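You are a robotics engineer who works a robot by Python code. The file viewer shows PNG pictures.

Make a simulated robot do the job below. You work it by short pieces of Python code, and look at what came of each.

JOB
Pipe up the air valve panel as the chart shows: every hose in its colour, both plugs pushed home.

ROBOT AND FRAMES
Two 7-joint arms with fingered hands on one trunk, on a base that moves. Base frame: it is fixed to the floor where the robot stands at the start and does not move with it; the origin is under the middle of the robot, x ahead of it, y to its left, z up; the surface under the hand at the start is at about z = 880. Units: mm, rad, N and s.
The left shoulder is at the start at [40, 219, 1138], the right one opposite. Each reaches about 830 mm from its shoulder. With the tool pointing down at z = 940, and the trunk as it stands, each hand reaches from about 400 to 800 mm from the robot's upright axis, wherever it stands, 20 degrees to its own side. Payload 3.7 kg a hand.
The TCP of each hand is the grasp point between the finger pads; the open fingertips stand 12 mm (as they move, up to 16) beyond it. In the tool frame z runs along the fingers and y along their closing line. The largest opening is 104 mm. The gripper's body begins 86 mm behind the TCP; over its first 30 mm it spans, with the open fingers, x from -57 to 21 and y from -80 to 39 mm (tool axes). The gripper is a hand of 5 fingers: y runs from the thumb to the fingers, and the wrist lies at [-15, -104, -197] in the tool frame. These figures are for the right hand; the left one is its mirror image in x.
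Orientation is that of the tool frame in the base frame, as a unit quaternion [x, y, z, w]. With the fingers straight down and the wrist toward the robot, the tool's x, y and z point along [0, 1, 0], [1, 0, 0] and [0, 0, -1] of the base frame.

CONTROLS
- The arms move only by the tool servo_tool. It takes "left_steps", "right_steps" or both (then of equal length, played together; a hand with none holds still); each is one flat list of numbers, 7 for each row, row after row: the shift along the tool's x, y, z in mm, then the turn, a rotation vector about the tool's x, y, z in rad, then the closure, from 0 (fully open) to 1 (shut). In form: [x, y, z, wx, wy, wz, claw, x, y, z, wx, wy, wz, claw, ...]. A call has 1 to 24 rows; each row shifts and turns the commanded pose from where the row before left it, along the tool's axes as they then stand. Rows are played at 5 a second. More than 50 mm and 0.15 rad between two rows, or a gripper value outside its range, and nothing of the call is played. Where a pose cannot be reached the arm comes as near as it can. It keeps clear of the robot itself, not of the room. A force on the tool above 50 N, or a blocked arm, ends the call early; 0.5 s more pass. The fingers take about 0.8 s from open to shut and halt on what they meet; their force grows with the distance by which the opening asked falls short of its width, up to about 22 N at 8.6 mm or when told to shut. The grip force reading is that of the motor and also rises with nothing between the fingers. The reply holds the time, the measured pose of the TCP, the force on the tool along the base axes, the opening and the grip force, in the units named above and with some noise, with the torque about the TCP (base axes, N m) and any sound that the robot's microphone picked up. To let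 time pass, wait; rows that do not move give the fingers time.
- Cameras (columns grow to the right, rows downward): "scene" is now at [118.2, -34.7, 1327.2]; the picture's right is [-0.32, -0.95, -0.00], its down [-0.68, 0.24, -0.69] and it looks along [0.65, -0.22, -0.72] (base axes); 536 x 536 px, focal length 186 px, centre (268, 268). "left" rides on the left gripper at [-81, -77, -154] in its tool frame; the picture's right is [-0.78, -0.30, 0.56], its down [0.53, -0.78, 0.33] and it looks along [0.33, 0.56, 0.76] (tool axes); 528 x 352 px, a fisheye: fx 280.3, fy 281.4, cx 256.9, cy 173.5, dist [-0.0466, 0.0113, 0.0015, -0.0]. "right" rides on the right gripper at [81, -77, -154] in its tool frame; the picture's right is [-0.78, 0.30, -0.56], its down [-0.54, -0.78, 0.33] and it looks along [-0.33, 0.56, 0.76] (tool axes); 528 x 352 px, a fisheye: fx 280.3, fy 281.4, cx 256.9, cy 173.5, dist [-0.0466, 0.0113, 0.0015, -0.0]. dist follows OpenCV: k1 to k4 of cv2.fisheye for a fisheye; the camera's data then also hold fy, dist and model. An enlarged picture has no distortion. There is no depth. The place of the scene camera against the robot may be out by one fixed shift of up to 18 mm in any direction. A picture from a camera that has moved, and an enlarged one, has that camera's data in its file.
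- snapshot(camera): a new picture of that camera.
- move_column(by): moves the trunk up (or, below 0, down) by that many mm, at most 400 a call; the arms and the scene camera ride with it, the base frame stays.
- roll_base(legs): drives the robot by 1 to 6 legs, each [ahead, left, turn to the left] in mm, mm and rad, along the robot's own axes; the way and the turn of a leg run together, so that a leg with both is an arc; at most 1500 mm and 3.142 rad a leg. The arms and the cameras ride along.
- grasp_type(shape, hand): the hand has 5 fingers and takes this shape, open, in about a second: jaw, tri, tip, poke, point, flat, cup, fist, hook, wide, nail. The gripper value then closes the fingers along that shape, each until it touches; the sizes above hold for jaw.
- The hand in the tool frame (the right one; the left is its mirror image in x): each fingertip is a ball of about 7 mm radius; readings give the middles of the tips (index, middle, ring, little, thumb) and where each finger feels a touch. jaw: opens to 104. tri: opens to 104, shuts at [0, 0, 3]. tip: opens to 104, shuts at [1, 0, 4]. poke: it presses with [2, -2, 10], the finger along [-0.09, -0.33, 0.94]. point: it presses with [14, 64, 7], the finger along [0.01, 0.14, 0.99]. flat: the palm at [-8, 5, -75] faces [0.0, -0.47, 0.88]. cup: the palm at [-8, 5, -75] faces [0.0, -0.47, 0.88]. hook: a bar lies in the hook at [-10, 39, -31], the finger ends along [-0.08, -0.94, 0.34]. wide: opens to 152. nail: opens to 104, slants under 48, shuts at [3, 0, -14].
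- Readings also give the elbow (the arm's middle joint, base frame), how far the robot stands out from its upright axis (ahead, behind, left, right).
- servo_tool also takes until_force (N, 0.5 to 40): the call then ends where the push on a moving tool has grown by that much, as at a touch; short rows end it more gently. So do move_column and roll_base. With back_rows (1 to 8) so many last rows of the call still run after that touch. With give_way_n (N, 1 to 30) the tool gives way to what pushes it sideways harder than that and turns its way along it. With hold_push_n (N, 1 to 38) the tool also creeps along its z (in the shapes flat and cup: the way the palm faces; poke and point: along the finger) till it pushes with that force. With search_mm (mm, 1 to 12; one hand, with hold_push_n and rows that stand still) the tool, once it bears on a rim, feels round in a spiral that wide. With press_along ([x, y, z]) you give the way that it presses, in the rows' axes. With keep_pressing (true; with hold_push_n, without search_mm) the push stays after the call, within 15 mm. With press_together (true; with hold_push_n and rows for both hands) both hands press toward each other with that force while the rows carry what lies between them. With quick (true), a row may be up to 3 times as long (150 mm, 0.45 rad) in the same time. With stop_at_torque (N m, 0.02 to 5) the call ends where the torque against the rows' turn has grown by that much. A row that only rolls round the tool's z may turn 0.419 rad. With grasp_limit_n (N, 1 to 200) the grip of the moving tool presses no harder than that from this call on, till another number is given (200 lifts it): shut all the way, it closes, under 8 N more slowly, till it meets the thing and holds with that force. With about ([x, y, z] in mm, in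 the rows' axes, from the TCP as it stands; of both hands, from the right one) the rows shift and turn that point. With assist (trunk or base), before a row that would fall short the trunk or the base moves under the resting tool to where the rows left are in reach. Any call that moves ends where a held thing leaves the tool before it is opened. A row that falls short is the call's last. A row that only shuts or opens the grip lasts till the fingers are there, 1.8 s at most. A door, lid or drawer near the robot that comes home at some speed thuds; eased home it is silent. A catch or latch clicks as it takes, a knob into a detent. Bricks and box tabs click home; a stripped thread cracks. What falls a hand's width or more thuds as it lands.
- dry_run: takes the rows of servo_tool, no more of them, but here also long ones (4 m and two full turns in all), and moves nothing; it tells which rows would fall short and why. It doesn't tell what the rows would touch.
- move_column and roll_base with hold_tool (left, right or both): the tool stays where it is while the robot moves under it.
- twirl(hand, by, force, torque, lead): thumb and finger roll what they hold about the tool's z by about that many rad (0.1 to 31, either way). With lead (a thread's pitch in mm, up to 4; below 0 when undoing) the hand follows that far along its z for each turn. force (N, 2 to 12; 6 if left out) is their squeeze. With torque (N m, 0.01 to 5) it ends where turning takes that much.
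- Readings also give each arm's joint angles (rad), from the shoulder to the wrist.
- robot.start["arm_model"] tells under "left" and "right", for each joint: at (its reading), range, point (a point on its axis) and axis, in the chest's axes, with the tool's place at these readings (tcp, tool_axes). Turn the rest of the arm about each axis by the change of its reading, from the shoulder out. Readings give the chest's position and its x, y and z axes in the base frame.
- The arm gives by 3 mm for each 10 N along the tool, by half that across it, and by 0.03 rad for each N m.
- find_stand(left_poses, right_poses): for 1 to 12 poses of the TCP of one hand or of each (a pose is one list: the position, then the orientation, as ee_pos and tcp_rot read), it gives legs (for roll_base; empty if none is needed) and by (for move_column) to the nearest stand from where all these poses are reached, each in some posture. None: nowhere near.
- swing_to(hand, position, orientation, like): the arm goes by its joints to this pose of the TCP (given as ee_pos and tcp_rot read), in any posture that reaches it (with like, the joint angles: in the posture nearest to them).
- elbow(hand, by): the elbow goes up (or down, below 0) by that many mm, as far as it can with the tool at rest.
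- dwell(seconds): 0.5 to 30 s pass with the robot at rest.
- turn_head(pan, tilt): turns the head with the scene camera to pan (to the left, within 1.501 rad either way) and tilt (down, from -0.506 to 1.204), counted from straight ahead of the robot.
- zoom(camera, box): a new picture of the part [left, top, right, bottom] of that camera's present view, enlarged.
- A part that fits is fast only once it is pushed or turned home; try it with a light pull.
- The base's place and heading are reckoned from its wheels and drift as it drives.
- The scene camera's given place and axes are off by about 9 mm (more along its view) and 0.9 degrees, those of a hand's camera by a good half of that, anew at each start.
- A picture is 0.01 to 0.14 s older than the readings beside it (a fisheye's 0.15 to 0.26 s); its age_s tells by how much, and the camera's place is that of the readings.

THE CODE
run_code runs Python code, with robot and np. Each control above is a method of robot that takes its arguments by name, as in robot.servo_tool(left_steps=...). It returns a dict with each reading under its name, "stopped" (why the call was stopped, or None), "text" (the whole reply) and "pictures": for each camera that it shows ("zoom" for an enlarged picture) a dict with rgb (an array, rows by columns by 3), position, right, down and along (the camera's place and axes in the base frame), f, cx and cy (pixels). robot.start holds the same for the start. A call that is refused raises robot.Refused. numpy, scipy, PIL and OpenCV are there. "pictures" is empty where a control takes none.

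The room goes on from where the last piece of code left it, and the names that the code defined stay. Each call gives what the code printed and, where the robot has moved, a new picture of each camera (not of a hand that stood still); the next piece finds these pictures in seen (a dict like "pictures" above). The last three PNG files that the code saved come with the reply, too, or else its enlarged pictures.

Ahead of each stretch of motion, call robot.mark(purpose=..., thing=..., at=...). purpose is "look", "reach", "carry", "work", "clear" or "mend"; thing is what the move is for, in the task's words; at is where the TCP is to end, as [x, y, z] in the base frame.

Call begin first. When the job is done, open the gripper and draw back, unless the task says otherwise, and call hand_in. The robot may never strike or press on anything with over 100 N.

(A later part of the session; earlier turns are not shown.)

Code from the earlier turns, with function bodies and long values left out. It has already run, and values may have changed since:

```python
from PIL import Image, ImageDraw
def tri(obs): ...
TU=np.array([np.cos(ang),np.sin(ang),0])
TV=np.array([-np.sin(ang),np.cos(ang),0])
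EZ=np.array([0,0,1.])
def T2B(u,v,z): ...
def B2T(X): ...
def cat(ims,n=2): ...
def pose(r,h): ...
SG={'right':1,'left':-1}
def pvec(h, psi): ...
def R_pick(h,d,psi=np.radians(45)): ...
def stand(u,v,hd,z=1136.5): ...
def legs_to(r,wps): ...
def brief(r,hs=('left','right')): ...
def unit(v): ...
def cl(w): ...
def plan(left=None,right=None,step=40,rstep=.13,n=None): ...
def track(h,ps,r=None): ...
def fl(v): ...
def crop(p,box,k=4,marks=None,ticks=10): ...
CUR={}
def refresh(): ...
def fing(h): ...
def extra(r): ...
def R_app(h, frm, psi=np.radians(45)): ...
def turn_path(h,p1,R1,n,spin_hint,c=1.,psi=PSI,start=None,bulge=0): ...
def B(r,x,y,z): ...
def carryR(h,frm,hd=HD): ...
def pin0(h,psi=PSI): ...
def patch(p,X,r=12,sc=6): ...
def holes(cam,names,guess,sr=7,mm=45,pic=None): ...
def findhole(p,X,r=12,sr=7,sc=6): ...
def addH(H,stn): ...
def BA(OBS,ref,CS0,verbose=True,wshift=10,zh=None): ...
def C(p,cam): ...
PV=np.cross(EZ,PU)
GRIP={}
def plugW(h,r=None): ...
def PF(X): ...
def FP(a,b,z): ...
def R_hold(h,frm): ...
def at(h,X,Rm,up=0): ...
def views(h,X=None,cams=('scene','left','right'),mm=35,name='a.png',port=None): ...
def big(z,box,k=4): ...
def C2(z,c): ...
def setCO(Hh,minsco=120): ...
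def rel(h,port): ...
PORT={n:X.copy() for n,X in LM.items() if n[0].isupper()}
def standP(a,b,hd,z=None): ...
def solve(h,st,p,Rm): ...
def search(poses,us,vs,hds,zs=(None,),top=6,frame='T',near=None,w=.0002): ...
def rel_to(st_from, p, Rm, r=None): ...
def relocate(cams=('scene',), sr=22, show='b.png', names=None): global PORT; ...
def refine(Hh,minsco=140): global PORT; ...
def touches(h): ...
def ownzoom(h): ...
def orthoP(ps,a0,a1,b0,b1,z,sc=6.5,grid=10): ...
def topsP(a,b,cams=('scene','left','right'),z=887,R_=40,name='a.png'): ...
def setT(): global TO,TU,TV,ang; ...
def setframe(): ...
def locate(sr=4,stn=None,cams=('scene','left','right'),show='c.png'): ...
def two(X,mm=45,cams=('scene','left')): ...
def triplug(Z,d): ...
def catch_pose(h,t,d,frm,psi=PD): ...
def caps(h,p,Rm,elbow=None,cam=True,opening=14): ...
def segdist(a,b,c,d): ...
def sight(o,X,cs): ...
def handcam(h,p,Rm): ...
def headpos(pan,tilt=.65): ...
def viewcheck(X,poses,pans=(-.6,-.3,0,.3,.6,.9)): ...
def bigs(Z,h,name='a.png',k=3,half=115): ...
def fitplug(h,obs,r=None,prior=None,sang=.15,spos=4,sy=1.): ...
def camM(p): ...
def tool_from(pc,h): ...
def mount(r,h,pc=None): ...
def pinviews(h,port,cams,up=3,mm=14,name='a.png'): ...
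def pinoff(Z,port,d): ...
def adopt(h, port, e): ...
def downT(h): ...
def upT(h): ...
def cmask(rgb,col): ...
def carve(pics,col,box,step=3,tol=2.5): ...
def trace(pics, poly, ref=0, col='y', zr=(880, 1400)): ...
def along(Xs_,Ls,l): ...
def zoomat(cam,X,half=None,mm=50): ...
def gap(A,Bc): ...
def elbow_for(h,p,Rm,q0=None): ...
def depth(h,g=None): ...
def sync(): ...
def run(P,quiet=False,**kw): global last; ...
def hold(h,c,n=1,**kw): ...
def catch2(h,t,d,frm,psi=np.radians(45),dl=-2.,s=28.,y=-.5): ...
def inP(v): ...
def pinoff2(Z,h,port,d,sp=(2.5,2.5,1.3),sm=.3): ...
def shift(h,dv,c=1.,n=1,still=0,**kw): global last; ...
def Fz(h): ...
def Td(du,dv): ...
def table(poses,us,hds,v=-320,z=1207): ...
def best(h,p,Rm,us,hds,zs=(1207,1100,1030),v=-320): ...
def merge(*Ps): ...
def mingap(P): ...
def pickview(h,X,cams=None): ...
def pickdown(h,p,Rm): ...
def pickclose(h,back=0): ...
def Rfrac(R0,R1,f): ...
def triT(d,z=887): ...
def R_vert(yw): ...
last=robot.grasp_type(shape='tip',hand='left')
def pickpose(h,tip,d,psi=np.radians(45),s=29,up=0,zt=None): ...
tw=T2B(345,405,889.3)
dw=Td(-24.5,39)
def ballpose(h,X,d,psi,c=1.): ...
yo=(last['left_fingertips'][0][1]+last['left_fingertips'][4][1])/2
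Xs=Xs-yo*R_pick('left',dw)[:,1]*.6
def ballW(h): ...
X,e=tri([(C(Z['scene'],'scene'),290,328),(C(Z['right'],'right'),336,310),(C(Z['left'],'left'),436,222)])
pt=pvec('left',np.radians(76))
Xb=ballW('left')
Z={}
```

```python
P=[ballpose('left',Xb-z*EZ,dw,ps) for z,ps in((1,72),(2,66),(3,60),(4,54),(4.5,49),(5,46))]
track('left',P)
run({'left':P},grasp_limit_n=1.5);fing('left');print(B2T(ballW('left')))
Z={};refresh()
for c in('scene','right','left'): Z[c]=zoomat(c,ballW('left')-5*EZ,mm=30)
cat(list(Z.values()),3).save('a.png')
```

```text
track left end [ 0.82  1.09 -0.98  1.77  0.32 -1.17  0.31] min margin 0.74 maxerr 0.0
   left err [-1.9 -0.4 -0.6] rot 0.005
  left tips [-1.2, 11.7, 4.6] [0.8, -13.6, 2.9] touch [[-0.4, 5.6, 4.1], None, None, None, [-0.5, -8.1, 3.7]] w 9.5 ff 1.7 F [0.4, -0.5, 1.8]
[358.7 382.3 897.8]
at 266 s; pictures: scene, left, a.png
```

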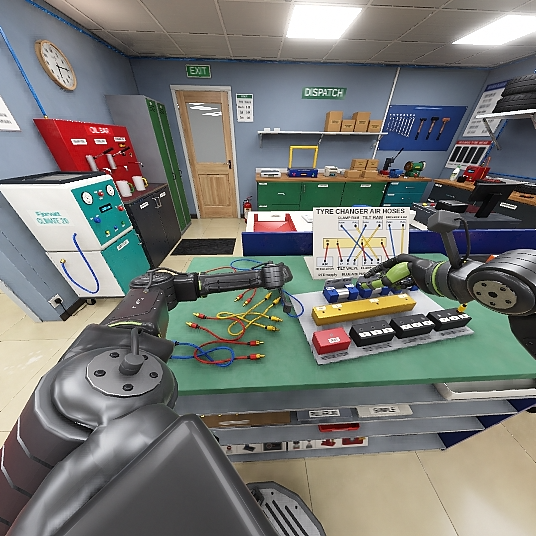

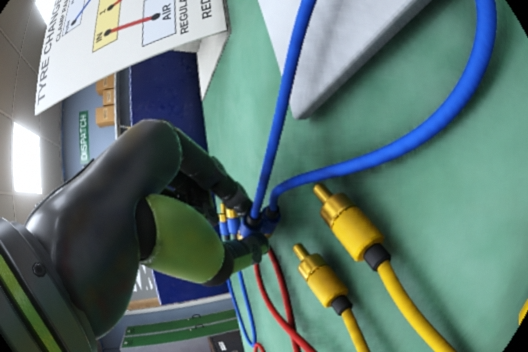

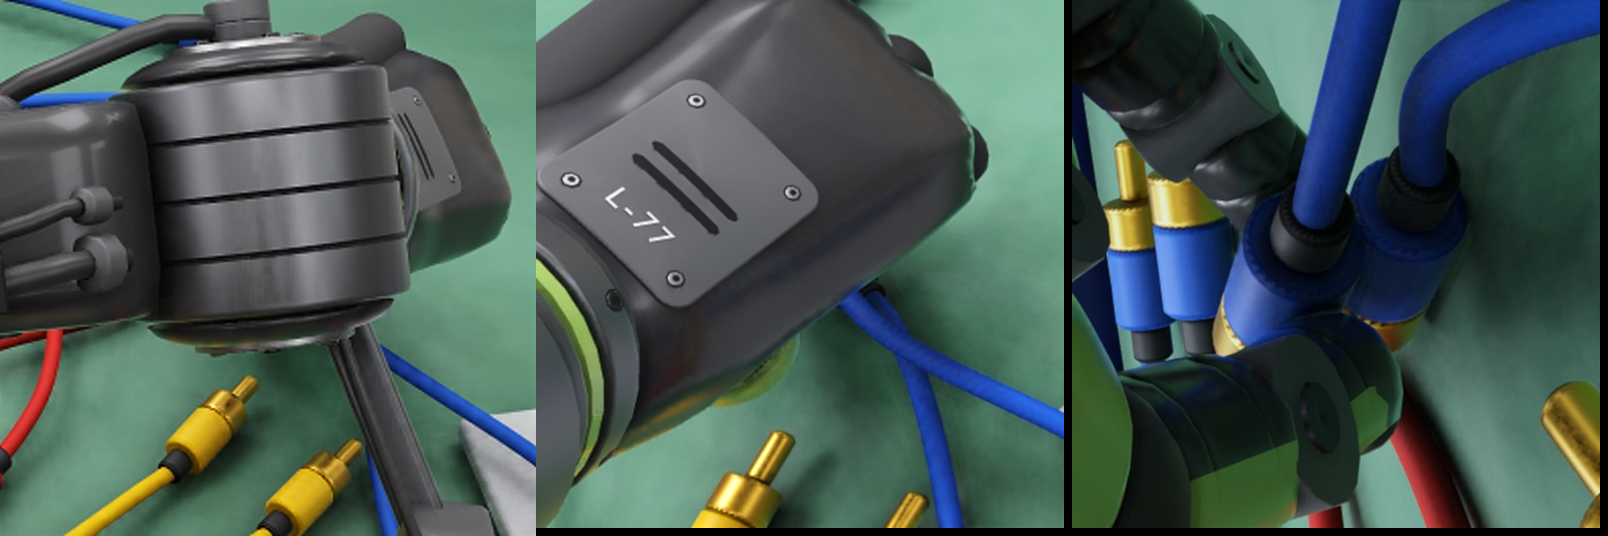

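```python
pt=pvec('left',np.radians(46));GRIP['left']=(np.array([-.6,-1,3.8])+30*pt,pt)
fitplug('left',[(Z['left'],'left',47,(246,216)),(Z['left'],'left',39,(231,248))],sang=.05);depth('left')
Z2=views('left',cams=('left',),mm=25)
```

```text
left tip [22.6 -1.  25. ] centre [ 1.  -1.2  4.1] y0 -1.1 psi 46.0 side 0.4 res/sigma [-0.1 -0.2  0.2  0. ]
   left depth offset -0.9 (+ is outward), grip 31.4 from tip, y -1.3
views ['left']
at 266 s; pictures: a.png
```

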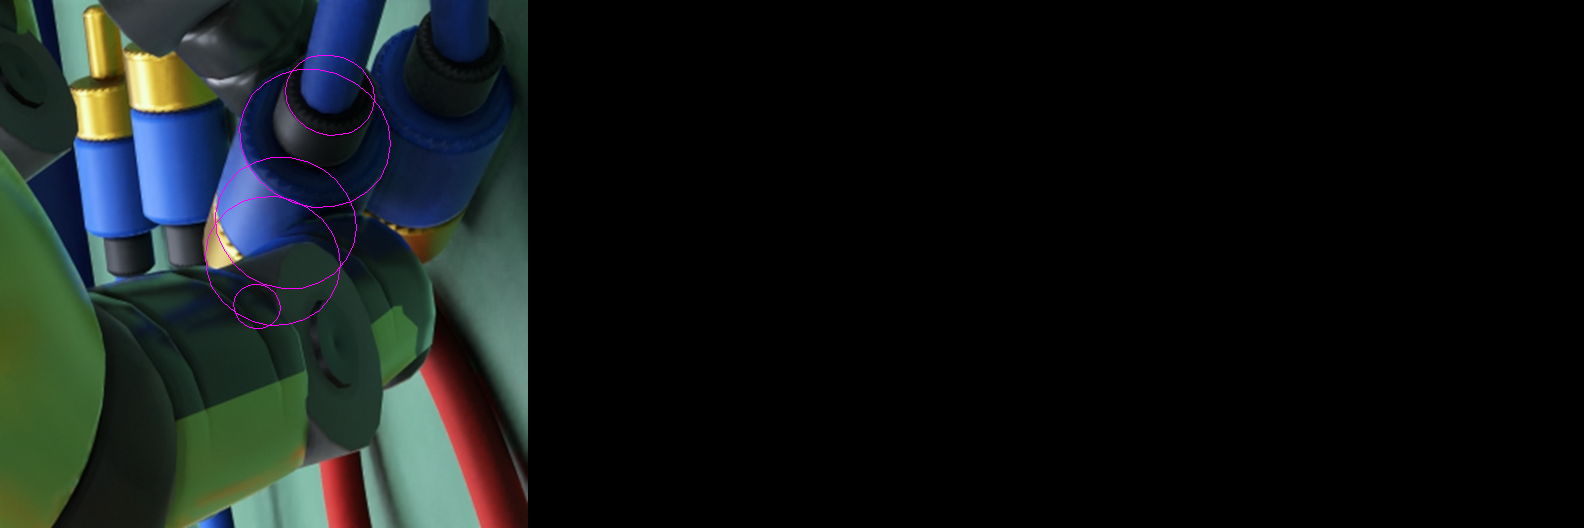

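```python
shift('left',-1.2*EZ,n=1,still=1);hold('left',1.,n=2,grasp_limit_n=200);fing('left')
robot.mark(purpose='carry',thing='blue hose',at=fl(pose(last,'left')[0]+40*EZ))
shift('left',40*EZ,n=3);fing('left')
Z2=views('left',cams=('left',),mm=25)
```

```text
left tips [-1.1, 9.4, 3.6] [0.2, -12.7, 1.8] touch [[-0.4, 6.2, 3.3], None, None, None, [-0.1, -6.6, 1.1]] w 7.5 ff 10.1 F [-0.4, 0.5, 0.9]
  left tips [-1.1, 9.4, 3.6] [-0.9, -13.4, 2.9] touch [[0.1, 6.4, 2.8], None, None, None, [-0.5, -7.8, 3.6]] w 7.3 ff 9.2 F [0.9, -0.1, -0.2]
views ['left']
at 269 s; pictures: scene, left, a.png
```

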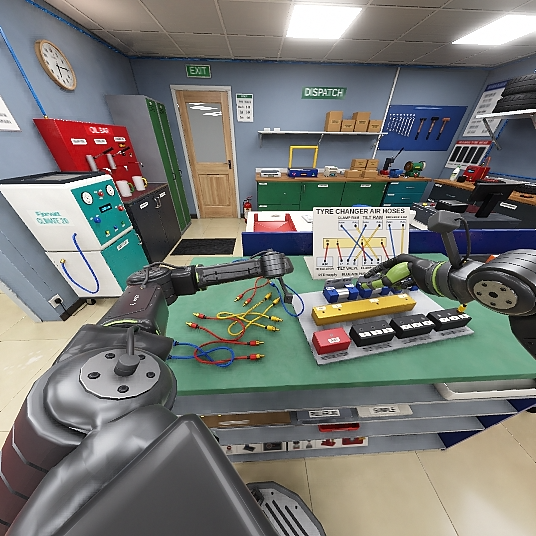

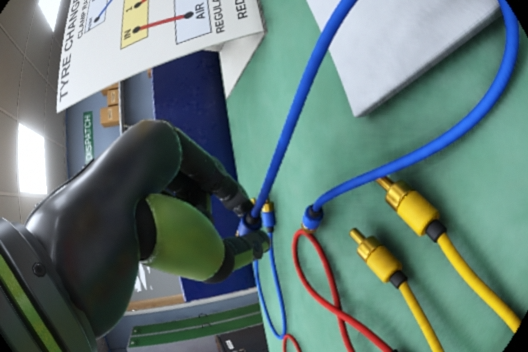

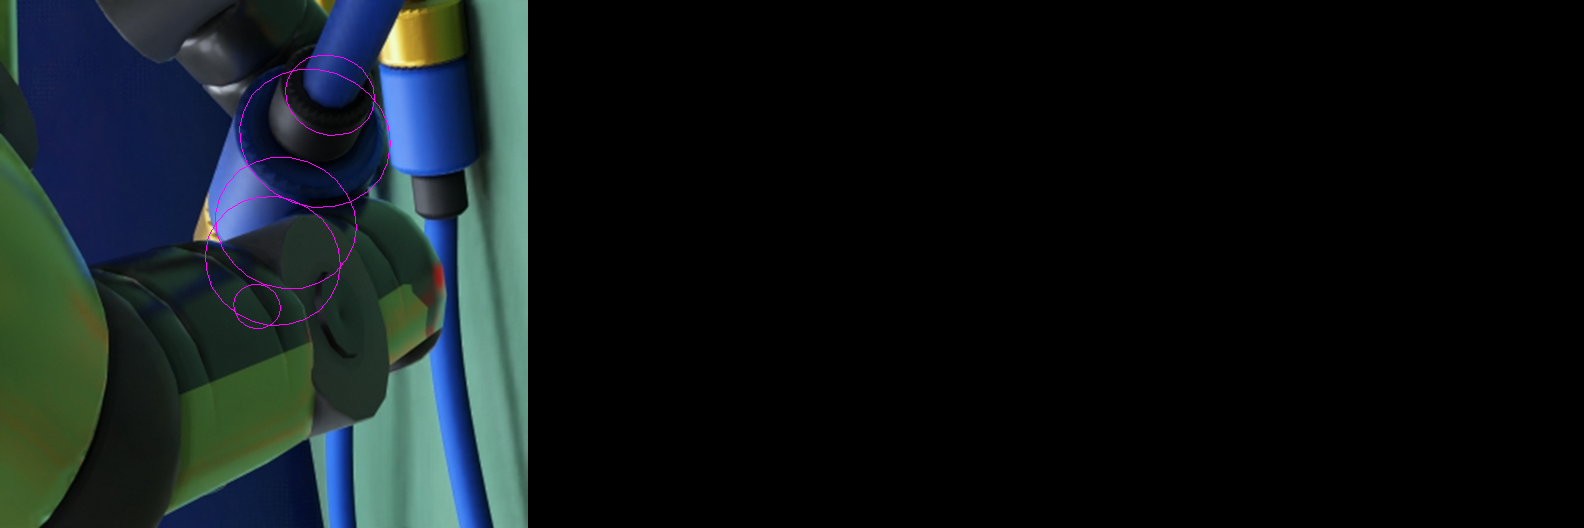

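```python
ims=[ownzoom('left')]
for i in range(2):
    last=robot.dwell(seconds=4);sync();fing('left');ims.append(ownzoom('left'))
cat(ims,3).save('a.png')
```

```text
left tips [-1.1, 9.4, 3.6] [-0.5, -13.0, 2.7] touch [[0.2, 6.1, 2.9], None, None, None, [-0.4, -7.6, 3.7]] w 7.6 ff 9.9 F [0.7, -0.7, 0.1]
  left tips [-1.1, 9.4, 3.6] [-0.5, -13.0, 2.7] touch [[0.3, 6.1, 3.5], None, None, None, [-0.2, -8.7, 3.3]] w 7.6 ff 10.3 F [1.0, 0.4, 0.3]
at 277 s; pictures: scene, a.png
```

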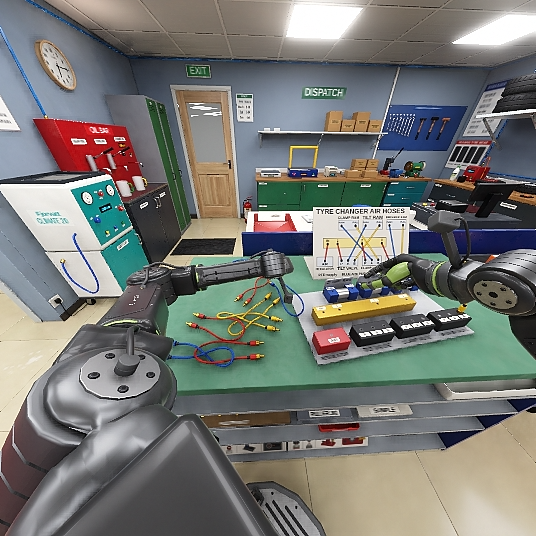

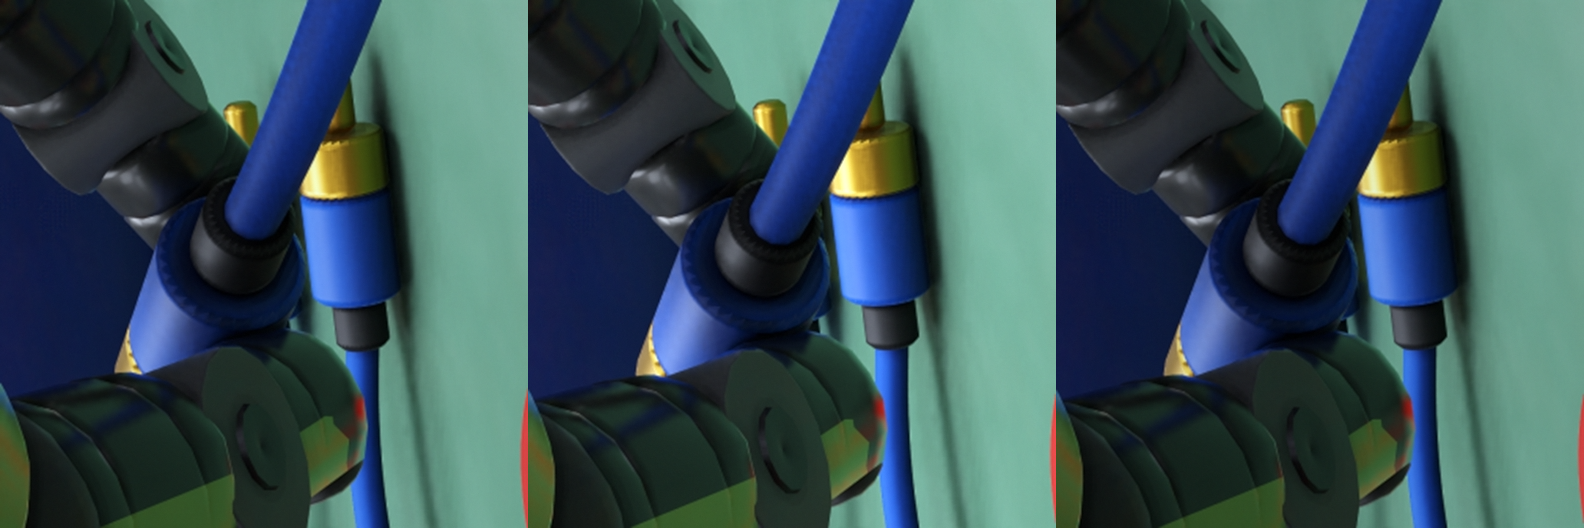

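```python
p0,R0=pose(last,'left');Rhi=R_app('left',-125,np.radians(46))
W=[(p0+70*EZ-10*TV,Rfrac(R0,Rhi,.12),1.),(T2B(335,340,1130),Rfrac(R0,Rhi,.45),1.),(T2B(335,300,1230),Rfrac(R0,Rhi,.75),1.),(T2B(352,262,1262),Rfrac(R0,Rhi,.95),1.),(T2B(355,255,1265),Rhi,1.)]
Pl=plan(left=W,step=28,rstep=.09)
Rc=R_app('right',45,np.radians(42));nc=unit((Rc[:,2]*[1,1,0]));pc=T2B(440,215,1005)-95*nc
P=merge(Pl,plan(right=[(pc,Rc,cl(32))],step=30));print(len(P['left']))
track('left',P['left']);track('right',P['right']);mingap(P)
robot.mark(purpose='carry',thing='blue hose, so that its free plug hangs for the right hand',at=fl(W[-1][0]))
run(P);last=robot.dwell(seconds=1.5);sync();fing('left')
z=zoomat('scene',T2B(420,210,1090),mm=230);Image.fromarray(z['rgb']).resize((700,700)).save('b.png')
Image.fromarray(ownzoom('left')['rgb']).save('a.png')
```

```text
21
  track left end [ 1.53  1.41 -0.76  1.72  1.77 -1.36  0.99] min margin 0.47 maxerr 0.0
  track right end [ 1.24  0.16 -1.27  1.61  0.78 -0.99  1.55] min margin 0.56 maxerr 0.0
  min hand gap 137 at row 2
   left err [-1.7 -0.1 -0.9] rot 0.007
   right err [ 0.6 -0.1  1.6] rot 0.004
  left tips [-0.4, 10.5, 4.7] [0.1, -10.8, 2.2] touch [[0.1, 7.1, 2.9], None, None, None, [1.1, -6.3, 1.9]] w 9.1 ff 9.3 F [0.1, -0.8, -1.3]
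at 289 s; pictures: scene, right, left, b.png, a.png
```

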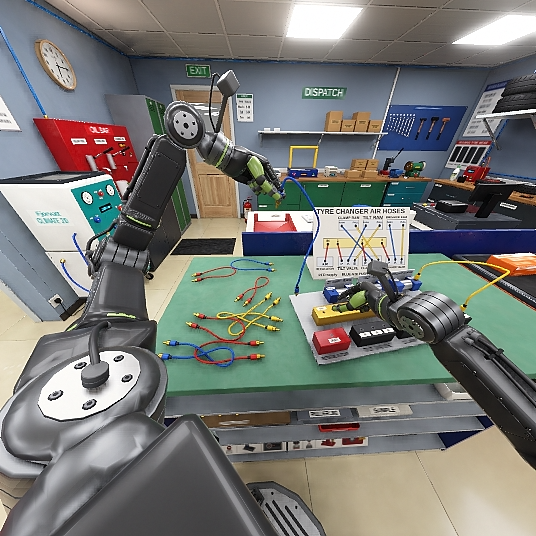

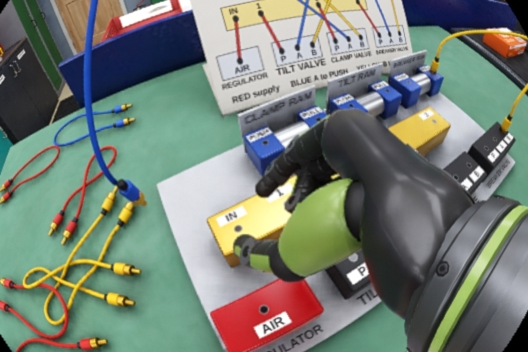

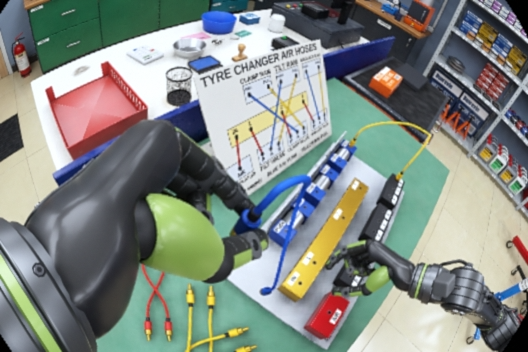

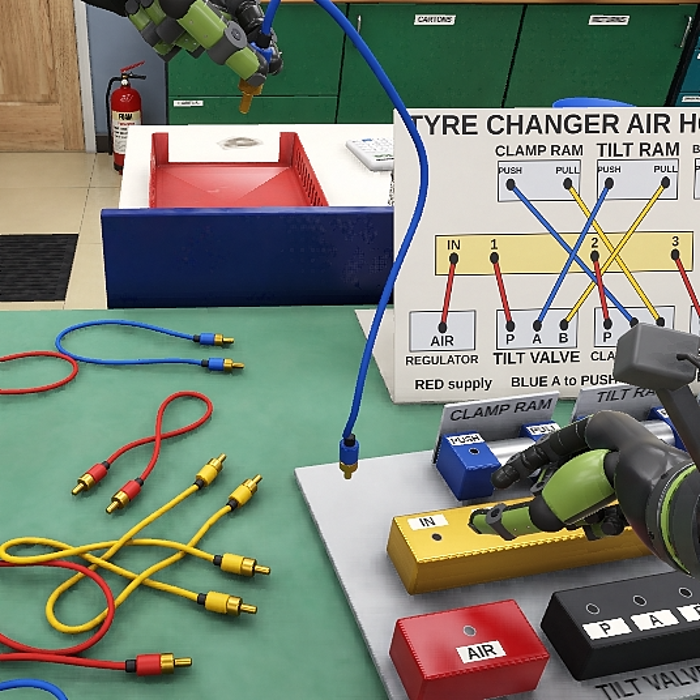

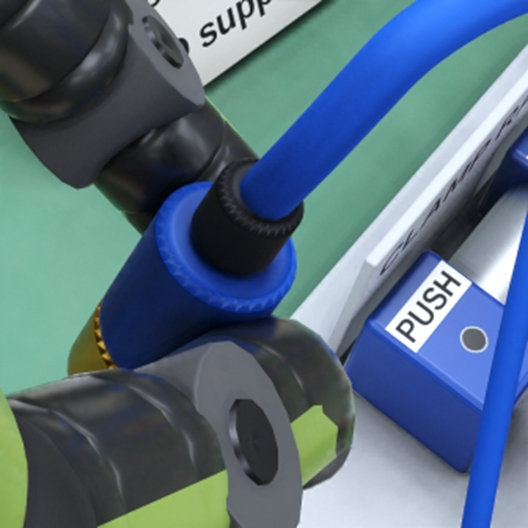

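```python
def blobX(cams,X0,col,mm=60):
    # rough 3D place of the hanging plug: brass blob nearest to the guess in each view
    pass
refresh()
pc_=C(CUR['scene'],'scene');X,e=tri([(pc_,297,291),(C(CUR['right'],'right'),131,194)]);print(B2T(X),e)
Z={c:zoomat(c,X,mm=35) for c in('scene','right')}
cat([crop(Z[c],(0,0,520,520),1,ticks=25) for c in Z],2).save('a.png')
```

```text
[416.9 226.3 989.6] [0.5, 0.5]
at 292 s; pictures: a.png
```

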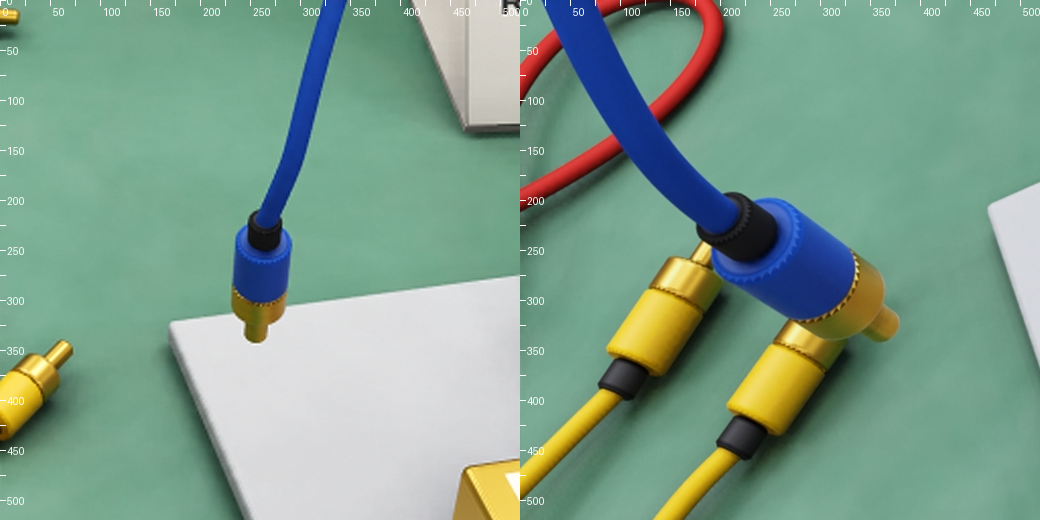

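```python
t_,d_=triplug(Z,{'scene':((255.5,336),(266,220)),'right':((362,324),(204,218))})
def approach(h,t,d,frm,psi=42,s=30,dl=-2.2):
    p1,R1,n1=catch2(h,t,d,frm,np.radians(psi),dl=dl,s=s,y=-.5)
    P=plan(**{h:[(p1-32*n1,R1,cl(32)),(p1-8*n1,R1,cl(30)),(p1,R1,cl(30))]},step=24);track(h,P[h]);mingap(P)
    robot.mark(purpose='reach',thing='hanging plug of the hose',at=fl(p1))
    run(P);fing(h)
    return views(h,cams=('scene',h),mm=30)
Z=approach('right',t_,d_,45)
```

```text
tip [-63.7 131.9 965.2] dir [ 0.09  0.16 -0.98] len 45.9 [0.6, 0.6] [0.1, 0.1]
  track right end [ 1.09 -0.16 -1.27  1.43  0.34 -0.95  1.65] min margin 0.24 maxerr 0.0
  min hand gap 151 at row 5
   right err [ 0.6 -1.3 -2.7] rot 0.008
  right tips [0.9, 17.1, 2.8] [-0.1, -17.1, 2.7] touch None w 26.4 ff 0.0 F [0.1, 0.1, 0.1]
views ['scene', 'right']
at 297 s; pictures: scene, right, a.png
```

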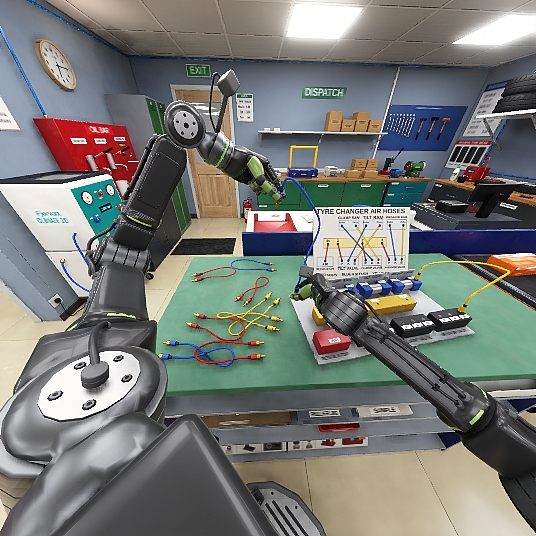

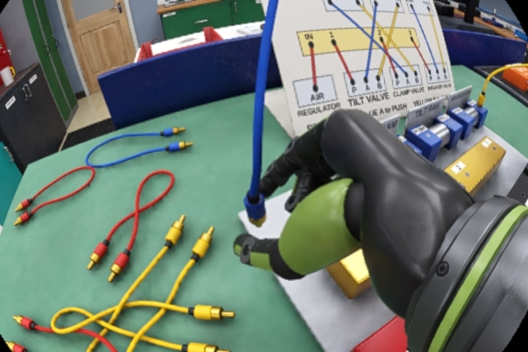

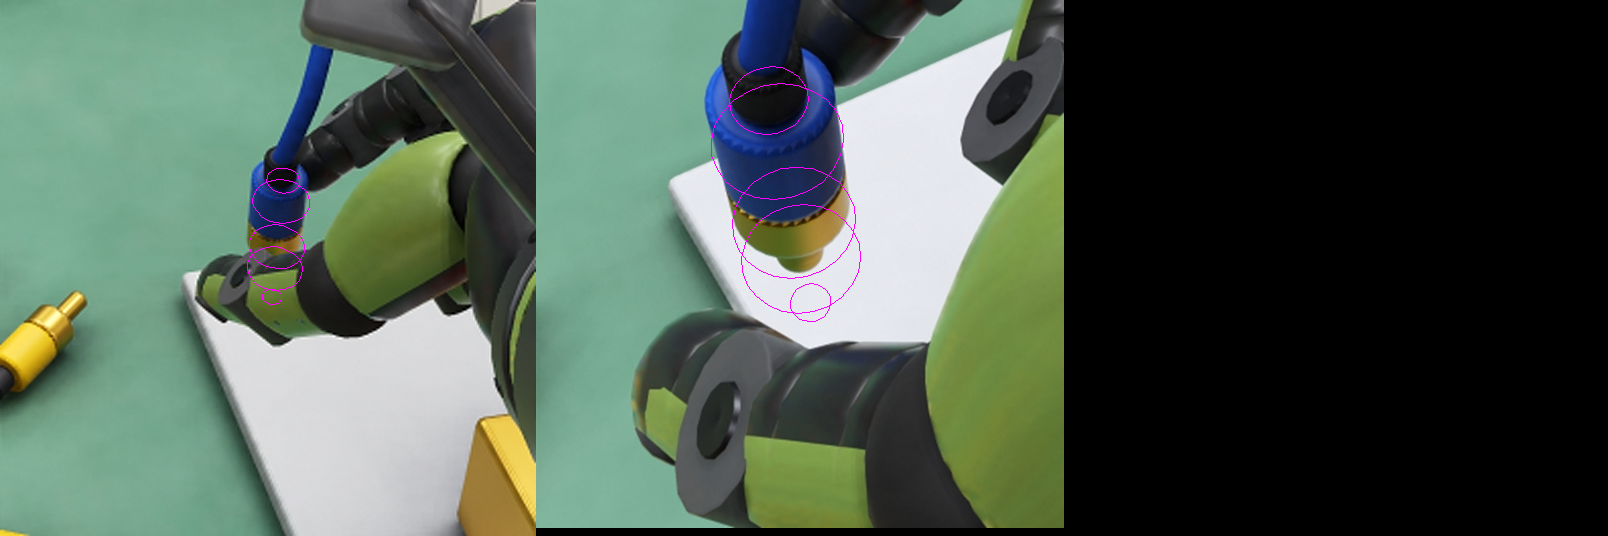

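```python
g0=GRIP['right']
fitplug('right',[(Z['right'],'right',47,(230,58)),(Z['right'],'right',39,(235,97)),(Z['right'],'right',0,(265,255)),(Z['scene'],'scene',47,(282,158)),(Z['scene'],'scene',39,(279,178))],sy=10,spos=6);depth('right')
Z=views('right',cams=('scene','right'),mm=30)
```

```text
right tip [-16.5   3.2  22.6] centre [3.5 2.5 0.2] y0 0.0 psi 41.8 side 1.4 res/sigma [-1.  -0.6 -0.7 -0.4 -0.1  0.   0.1  0.3  0.6  0.5]
   right depth offset -0.2 (+ is outward), grip 25.5 from tip, y 2.6
views ['scene', 'right']
at 297 s; pictures: a.png
```

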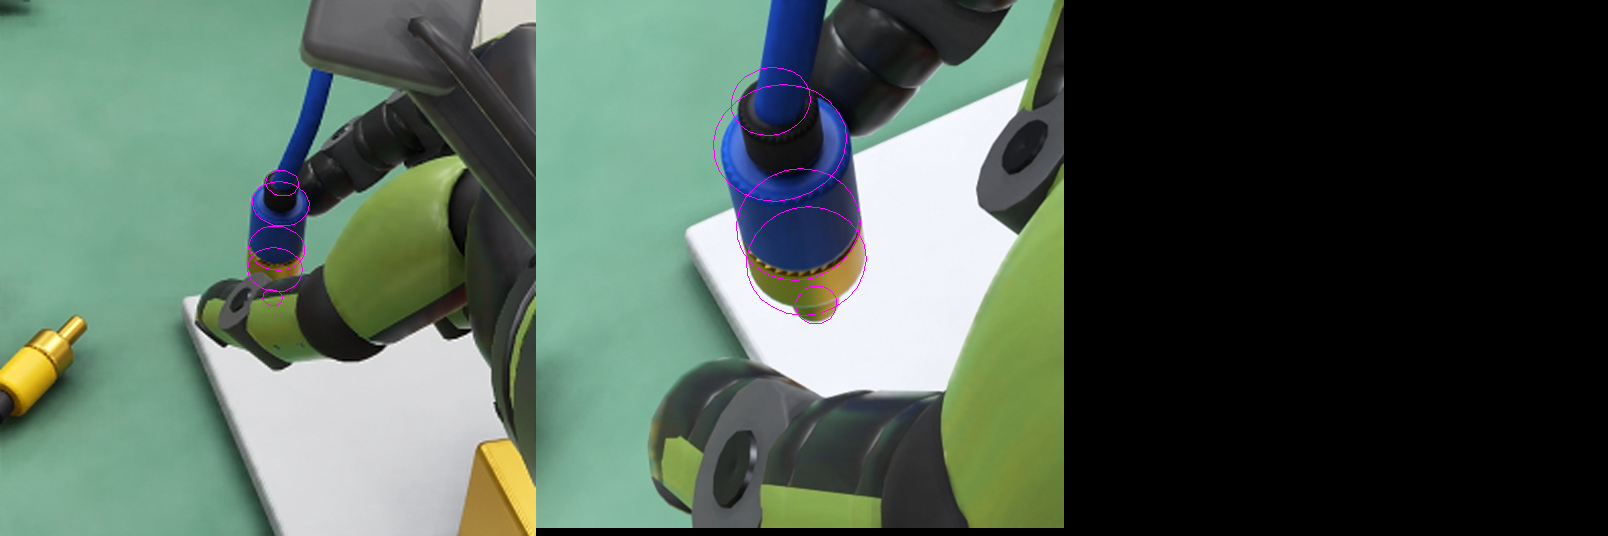

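```python
def closeon(h,s=30,dl=-2.2,y=-.3):
    t,d=GRIP[h];dl0,s0,y0,n=depth(h);p,Rm=pose(last,h)
    mv=(dl0-dl)*n+(s0-s)*d+(y0-y)*np.array([0,1.,0]);tw,dw_=plugW(h)
    run({h:[(p+Rm@mv,Rm,cl(22))]},quiet=True);p,Rm=pose(last,h);GRIP[h]=(Rm.T@(tw-p),Rm.T@dw_);depth(h)
    hold(h,1.,n=2,grasp_limit_n=200);fing(h)
closeon('right')
Z=views('right',cams=('scene','right'),mm=30)
Z2=views('left',cams=('scene','left','right'),mm=30,name='b.png');fing('left')
```

```text
right depth offset -0.2 (+ is outward), grip 25.5 from tip, y 2.6
   right depth offset -3.2 (+ is outward), grip 29.7 from tip, y -0.8
  right tips [1.5, 11.3, 3.0] [-0.3, -10.7, 3.1] touch [[1.0, 6.8, 3.1], None, None, None, [1.2, -6.1, 3.2]] w 10.3 ff 21.7 F [0.8, -0.5, -0.1]
views ['scene', 'right']
views ['scene', 'left']
  left tips [-1.7, 9.9, 4.2] [0.1, -10.8, 2.2] touch [[-0.4, 5.7, 2.0], None, None, None, [0.6, -6.1, 1.2]] w 10.1 ff 9.7 F [0.0, -0.3, -0.3]
at 300 s; pictures: scene, right, a.png, b.png
```

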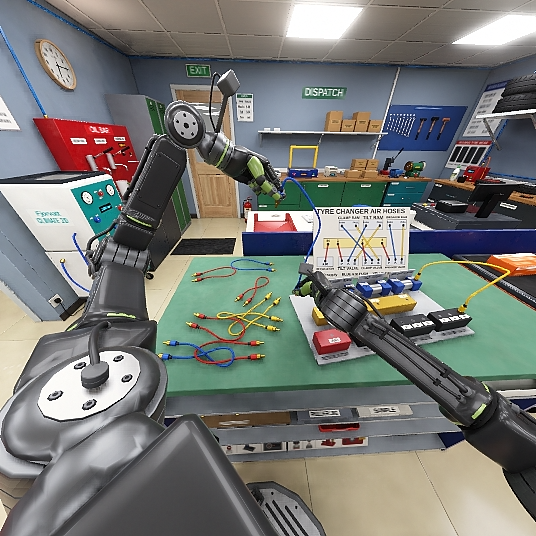

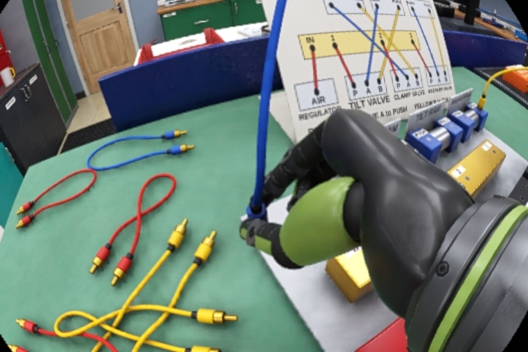

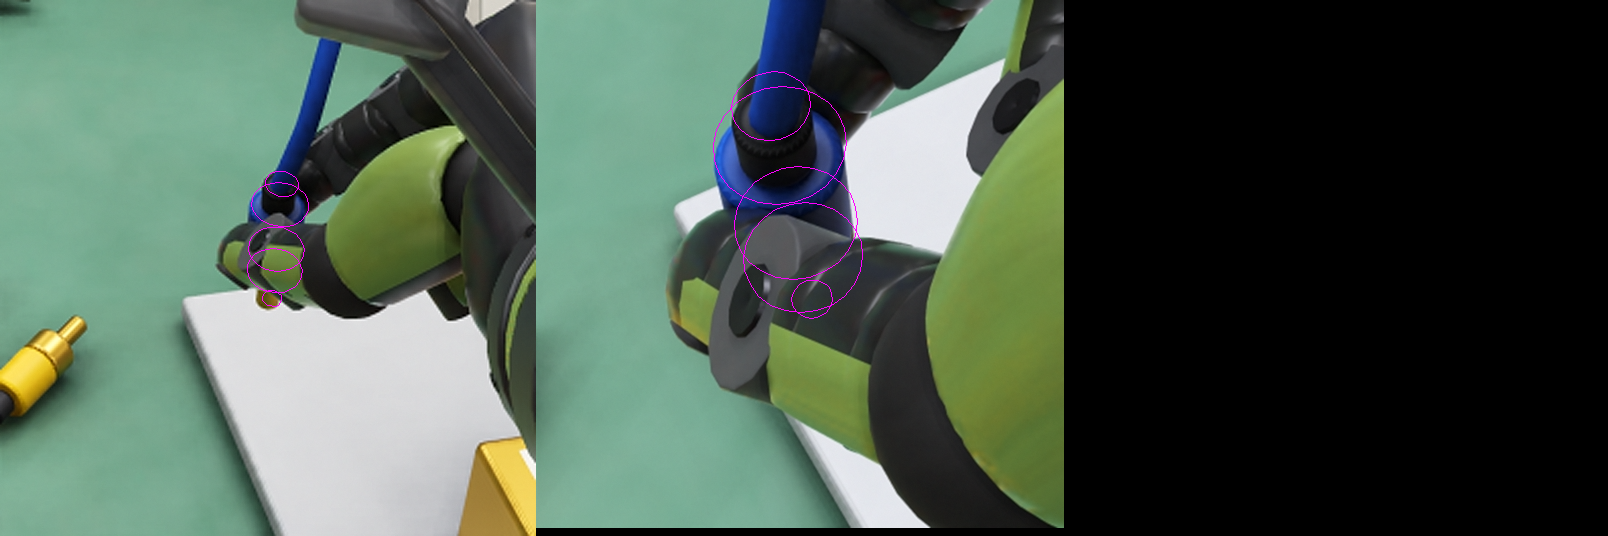

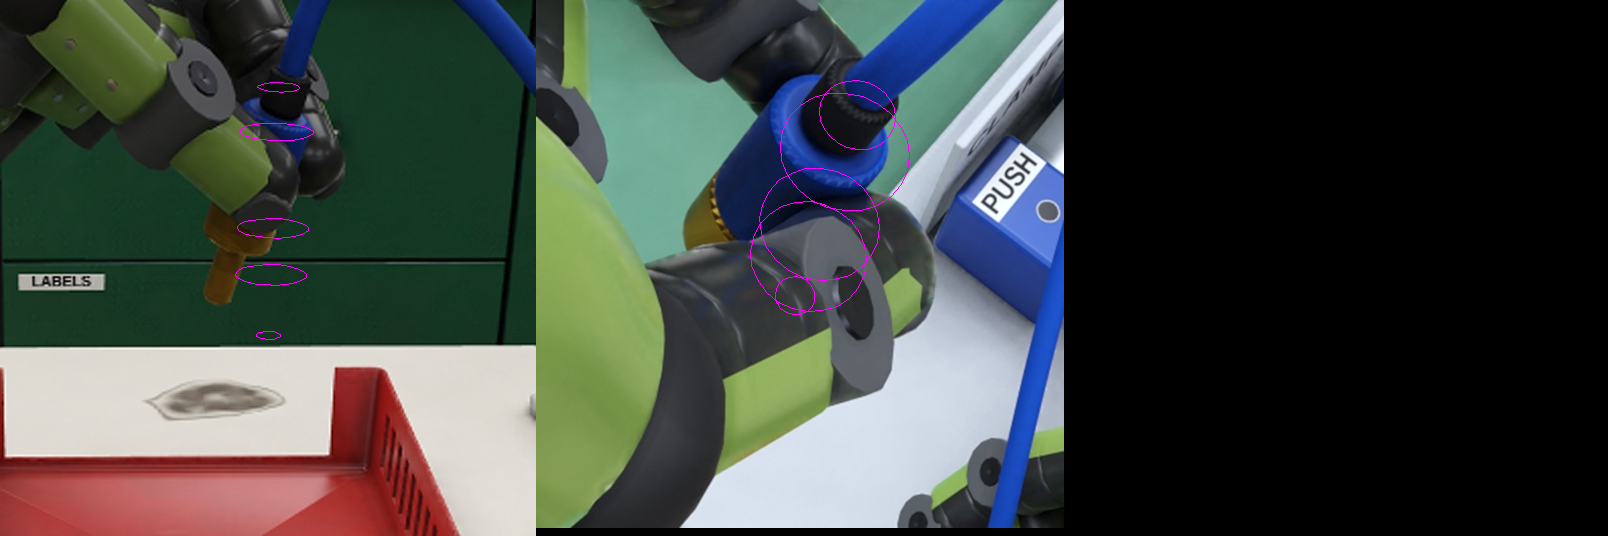

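```python
fitplug('right',[(Z['right'],'right',47,(237,120)),(Z['right'],'right',39,(244,155)),(Z['scene'],'scene',0,(268,301)),(Z['scene'],'scene',39,(278,207))]);depth('right')
fitplug('left',[(Z2['left'],'left',47,(332,90)),(Z2['left'],'left',39,(293,135)),(Z2['scene'],'scene',0,(217,302)),(Z2['scene'],'scene',47,(289,78))],sang=.3);depth('left')
ST=stand(540,-320,55,1170)
pl,Rl=rel_to(ST,*at('left',PORT['PUSH3'],R_hold('left',-82),130)[:2]);pr,Rr=rel_to(ST,*at('right',PORT['A3'],R_hold('right',12),140)[:2])
print(PF(pl),PF(pr))
for h,pp,f in(('left','PUSH3',-82),('right','A3',12)):
    print(h,[round(solve(h,ST,*at(h,PORT[pp],R_hold(h,f),u)[:2])[0],2) for u in(130,0)])
P=merge(plan(left=[(pl,Rl,1.)],step=30),plan(right=[(pr,Rr,1.)],step=30));print(len(P['left']))
track('left',P['left']);track('right',P['right']);mingap(P)
```

```text
right tip [-22.3   0.4  26.5] centre [-2.7 -0.2  3.8] y0 0.3 psi 40.8 side 1.1 res/sigma [-0.2 -0.7 -0.2 -0.4  0.  -0.1  0.2  0.5]
   right depth offset -2.5 (+ is outward), grip 32.2 from tip, y -0.2
left tip [28.5  2.4 13. ] centre [ 1.6  0.5 -0.3] y0 -0.3 psi 63.6 side 3.6 res/sigma [ 0.3  0.6  0.7 -0.2 -0.1  0.2 -0.2 -0.3]
   left depth offset -4.7 (+ is outward), grip 30.2 from tip, y 0.5
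[ 209.8  119.7 1091.8] [ 218.   -52.4 1105.1]
left [0.6, 0.6]
right [np.float64(0.37), np.float64(0.59)]
13
  track left end [ 1.06  0.47 -0.81  1.61  0.24 -1.21  2.13] min margin 0.58 maxerr 0.0
  track right end [ 1.39  0.4  -1.1   1.73  0.66 -1.52  1.97] min margin 0.31 maxerr 0.0
  min hand gap 109 at row 10
at 300 s; pictures: none, as the robot has not moved
```

```python
pl,Rl=rel_to(ST,*at('left',PORT['PUSH3'],R_app('left',-75,np.radians(54)),120)[:2])
P=merge(plan(left=[(pl,Rl,1.)],step=28),plan(right=[(pr,Rr,1.)],step=28))
robot.mark(purpose='carry',thing='blue hose to BREAKER RAM PUSH and BREAKER VALVE A',at=fl(PORT['PUSH3']+150*EZ))
run(P);fing('left');fing('right')
if not last['stopped']:
    last=robot.roll_base(legs=legs_to(last,[(540,-322,55)]));print(last['stopped'],extra(last))
    last=robot.turn_head(pan=.25,tilt=.65);sync();brief(last);fing('left')
```

```text
>> ['stopped in row 14 (left hand): the held thing left the tool; the commanded pose is now the measured one']
   left err [0.4 2.1 0.1] rot 0.009
   right err [ 1.5 -1.5  0.8] rot 0.007
  left tips [-1.0, 5.9, 5.1] [0.5, -8.3, 4.1] touch None w 0.2 ff 0.0 F [0.3, -0.1, 0.1]
  right tips [1.5, 11.3, 3.0] [-0.3, -10.7, 3.1] touch [[0.9, 7.9, 3.5], None, None, None, [-0.4, -6.2, 3.2]] w 10.2 ff 22.1 F [0.2, -0.3, -0.4]
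at 306 s; pictures: scene, right, left
```

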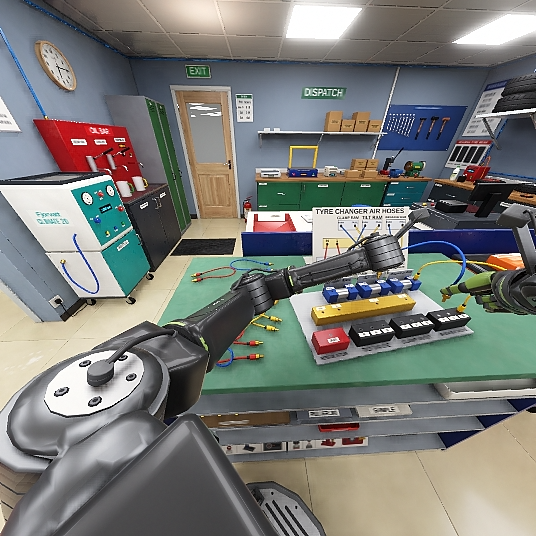

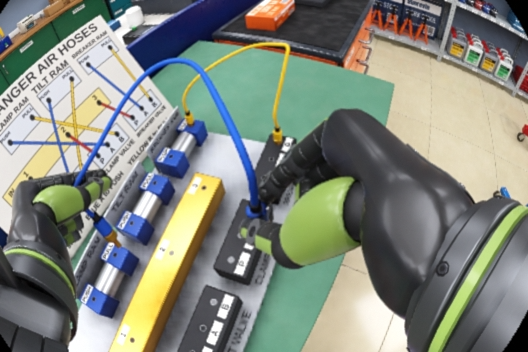

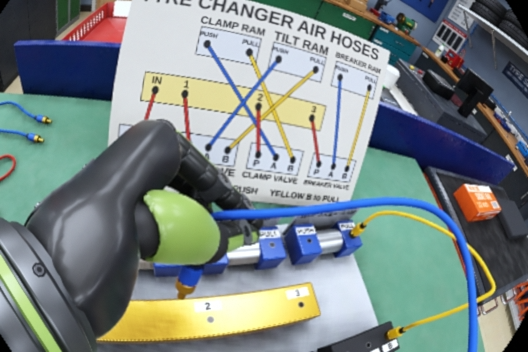

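```python
robot.mark(purpose='carry',thing='blue hose to the breaker end of the panel',at=fl(PORT['PUSH3']+150*EZ))
last=robot.roll_base(legs=legs_to(last,[(540,-322,55)]));print(last['stopped'],extra(last))
last=robot.turn_head(pan=.25,tilt=.65);sync();brief(last);fing('right')
relocate(show='c.png');g=locate(show=None)
for h in('left','right'): print(h,PF(pose(last,h)[0]))
z=zoomat('scene',FP(350,70,1080),mm=200);Image.fromarray(z['rgb']).resize((800,800)).save('a.png')
```

```text
stopped in leg 1: the held thing left the tool; the commanded pose is now the measured one ['stopped in leg 1: the held thing left the tool; the commanded pose is now the measured one']
t 310.1 stopped None base T [ 289.2 -328.8] hd 44.9 chest z 1175.3
  left T [ 693.9  258.7 1081.2] F [-0.3, 0.2, -0.3] w 0.2 ff 21.9 q [ 1.16  0.4  -0.91  1.54  0.2  -1.42  2.12]
  right T [ 723.7   86.9 1105.9] F [0.2, -0.1, 0.1] w 9.5 ff 22.2 q [ 1.53  0.44 -1.28  1.74  0.75 -1.45  2.08]
  right tips [1.5, 11.3, 3.0] [-0.3, -10.7, 3.1] touch [[0.8, 7.7, 2.8], None, None, None, [-0.3, -6.7, 2.4]] w 9.5 ff 22.2 F [0.2, -0.1, 0.1]
coarse: score 376 th 0.000 shift -0.0 0.3
refine th -0.0001 shift [-0. -0.] s A1 0.2 -0.3 | s A2 0.2 -0.3 | s B1 0.2 -0.1 | s B2 0.2 -0.1 | s IN -0.7 -0.2 | s M1 -0.8 0.0 | s M2 0.0 -0.6 | s M3 0.2 -0.3 | s P1 -1.0 -0.6 | s P2 0.2 -0.5 | s PULL1 0.2 0.5 | s PUSH1 -0.3 -0.1 | s PUSH2 0.0 0.5 | l M3 -0.7 0.0 | l PULL2 -0.2 -0.1 | l PUSH3 -0.5 -0.6 | r A1 0.4 0.2 | r A3 0.4 0.2 | r B1 0.4 0.4 | r M1 -0.5 0.3 | r M3 0.3 0.2 | r P2 0.4 0.0 | r PULL1 0.3 0.7 | r PULL2 0.7 0.2 | r PUSH1 0.0 0.0 | r PUSH2 0.0 0.7 | r PUSH3 0.5 0.0
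left [ 215.5  120.2 1081.2]
right [ 219.5  -54.1 1105.9]
at 345 s; pictures: scene, c.png, a.png
```

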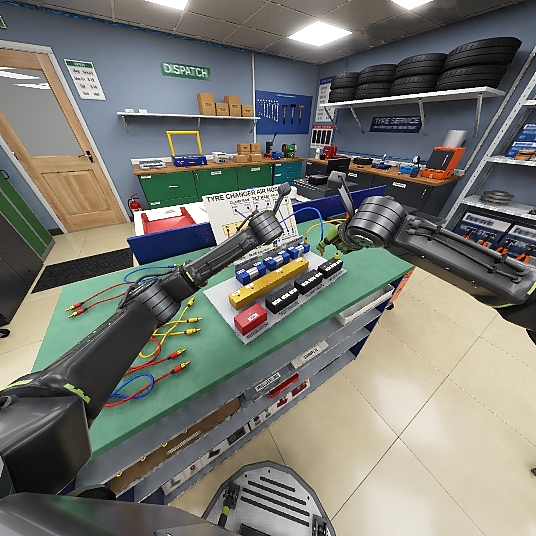

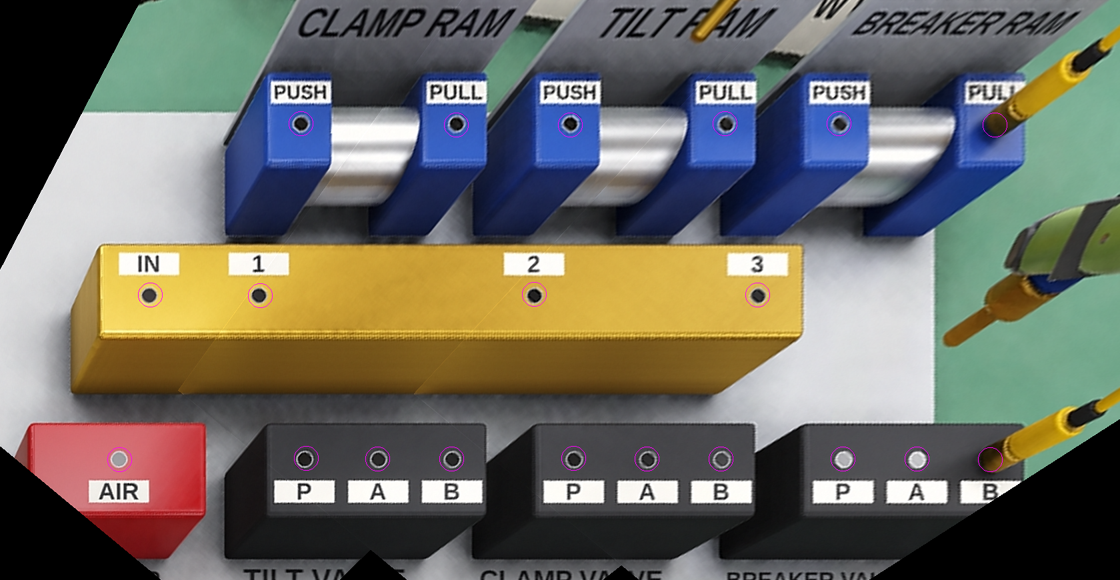

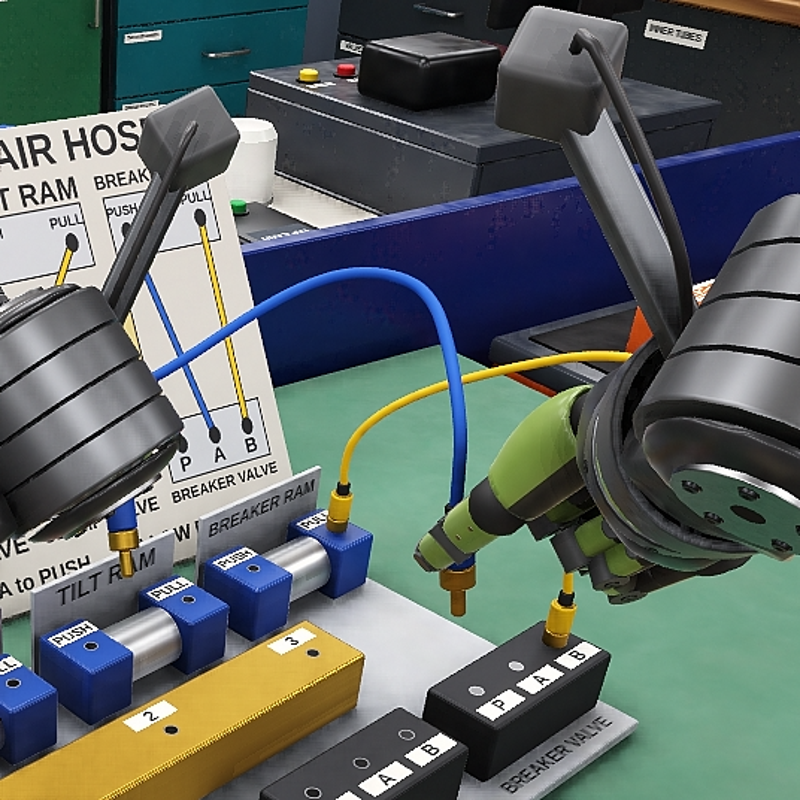

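```python
pL,RL=pose(last,'left');pR,RR=pose(last,'right');Rc=R_app('left',-95,np.radians(42))
PL=plan(left=[(pL-25*EZ-10*PV,Rfrac(RL,Rc,.3),1.),(FP(185,92,1035),Rfrac(RL,Rc,.7),cl(34)),(FP(125,85,1020),Rc,cl(32))],n=[3,3,4])
PR=plan(right=[(FP(225,-25,1200),RR,1.),(FP(230,5,1258),RR,1.),(FP(230,10,1265),RR,1.)],n=[4,4,2])
P=merge(PL,PR);track('left',P['left']);track('right',P['right']);mingap(P)
robot.mark(purpose='mend',thing='second plug of the blue hose',at=fl(FP(125,85,1020)))
run(P);print(last['stopped'])
last=robot.dwell(seconds=2);sync();fing('right');fing('left')
z=zoomat('scene',FP(200,60,1110),mm=220);Image.fromarray(z['rgb']).resize((700,700)).save('a.png')
```

```text
track left end [ 0.94  0.58 -0.8   1.89  0.33 -1.55  1.9 ] min margin 0.46 maxerr 0.0
  track right end [ 1.88  0.16 -1.26  1.16  1.01 -1.43  1.83] min margin 0.53 maxerr 0.0
  min hand gap 52 at row 3
   left err [-0.1  0.5  0.4] rot 0.004
   right err [-2.1 -0.6  0.4] rot 0.001
None
  right tips [1.5, 11.3, 3.0] [0.1, -11.6, 2.2] touch [[0.9, 8.2, 3.2], None, None, None, [0.1, -6.0, 3.3]] w 9.4 ff 22.0 F [-0.3, -0.4, -0.4]
  left tips [-0.1, 23.7, 4.1] [-0.1, -24.7, 3.8] touch None w 31.5 ff 0.0 F [0.2, -0.9, -0.9]
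at 355 s; pictures: scene, right, left, a.png
```

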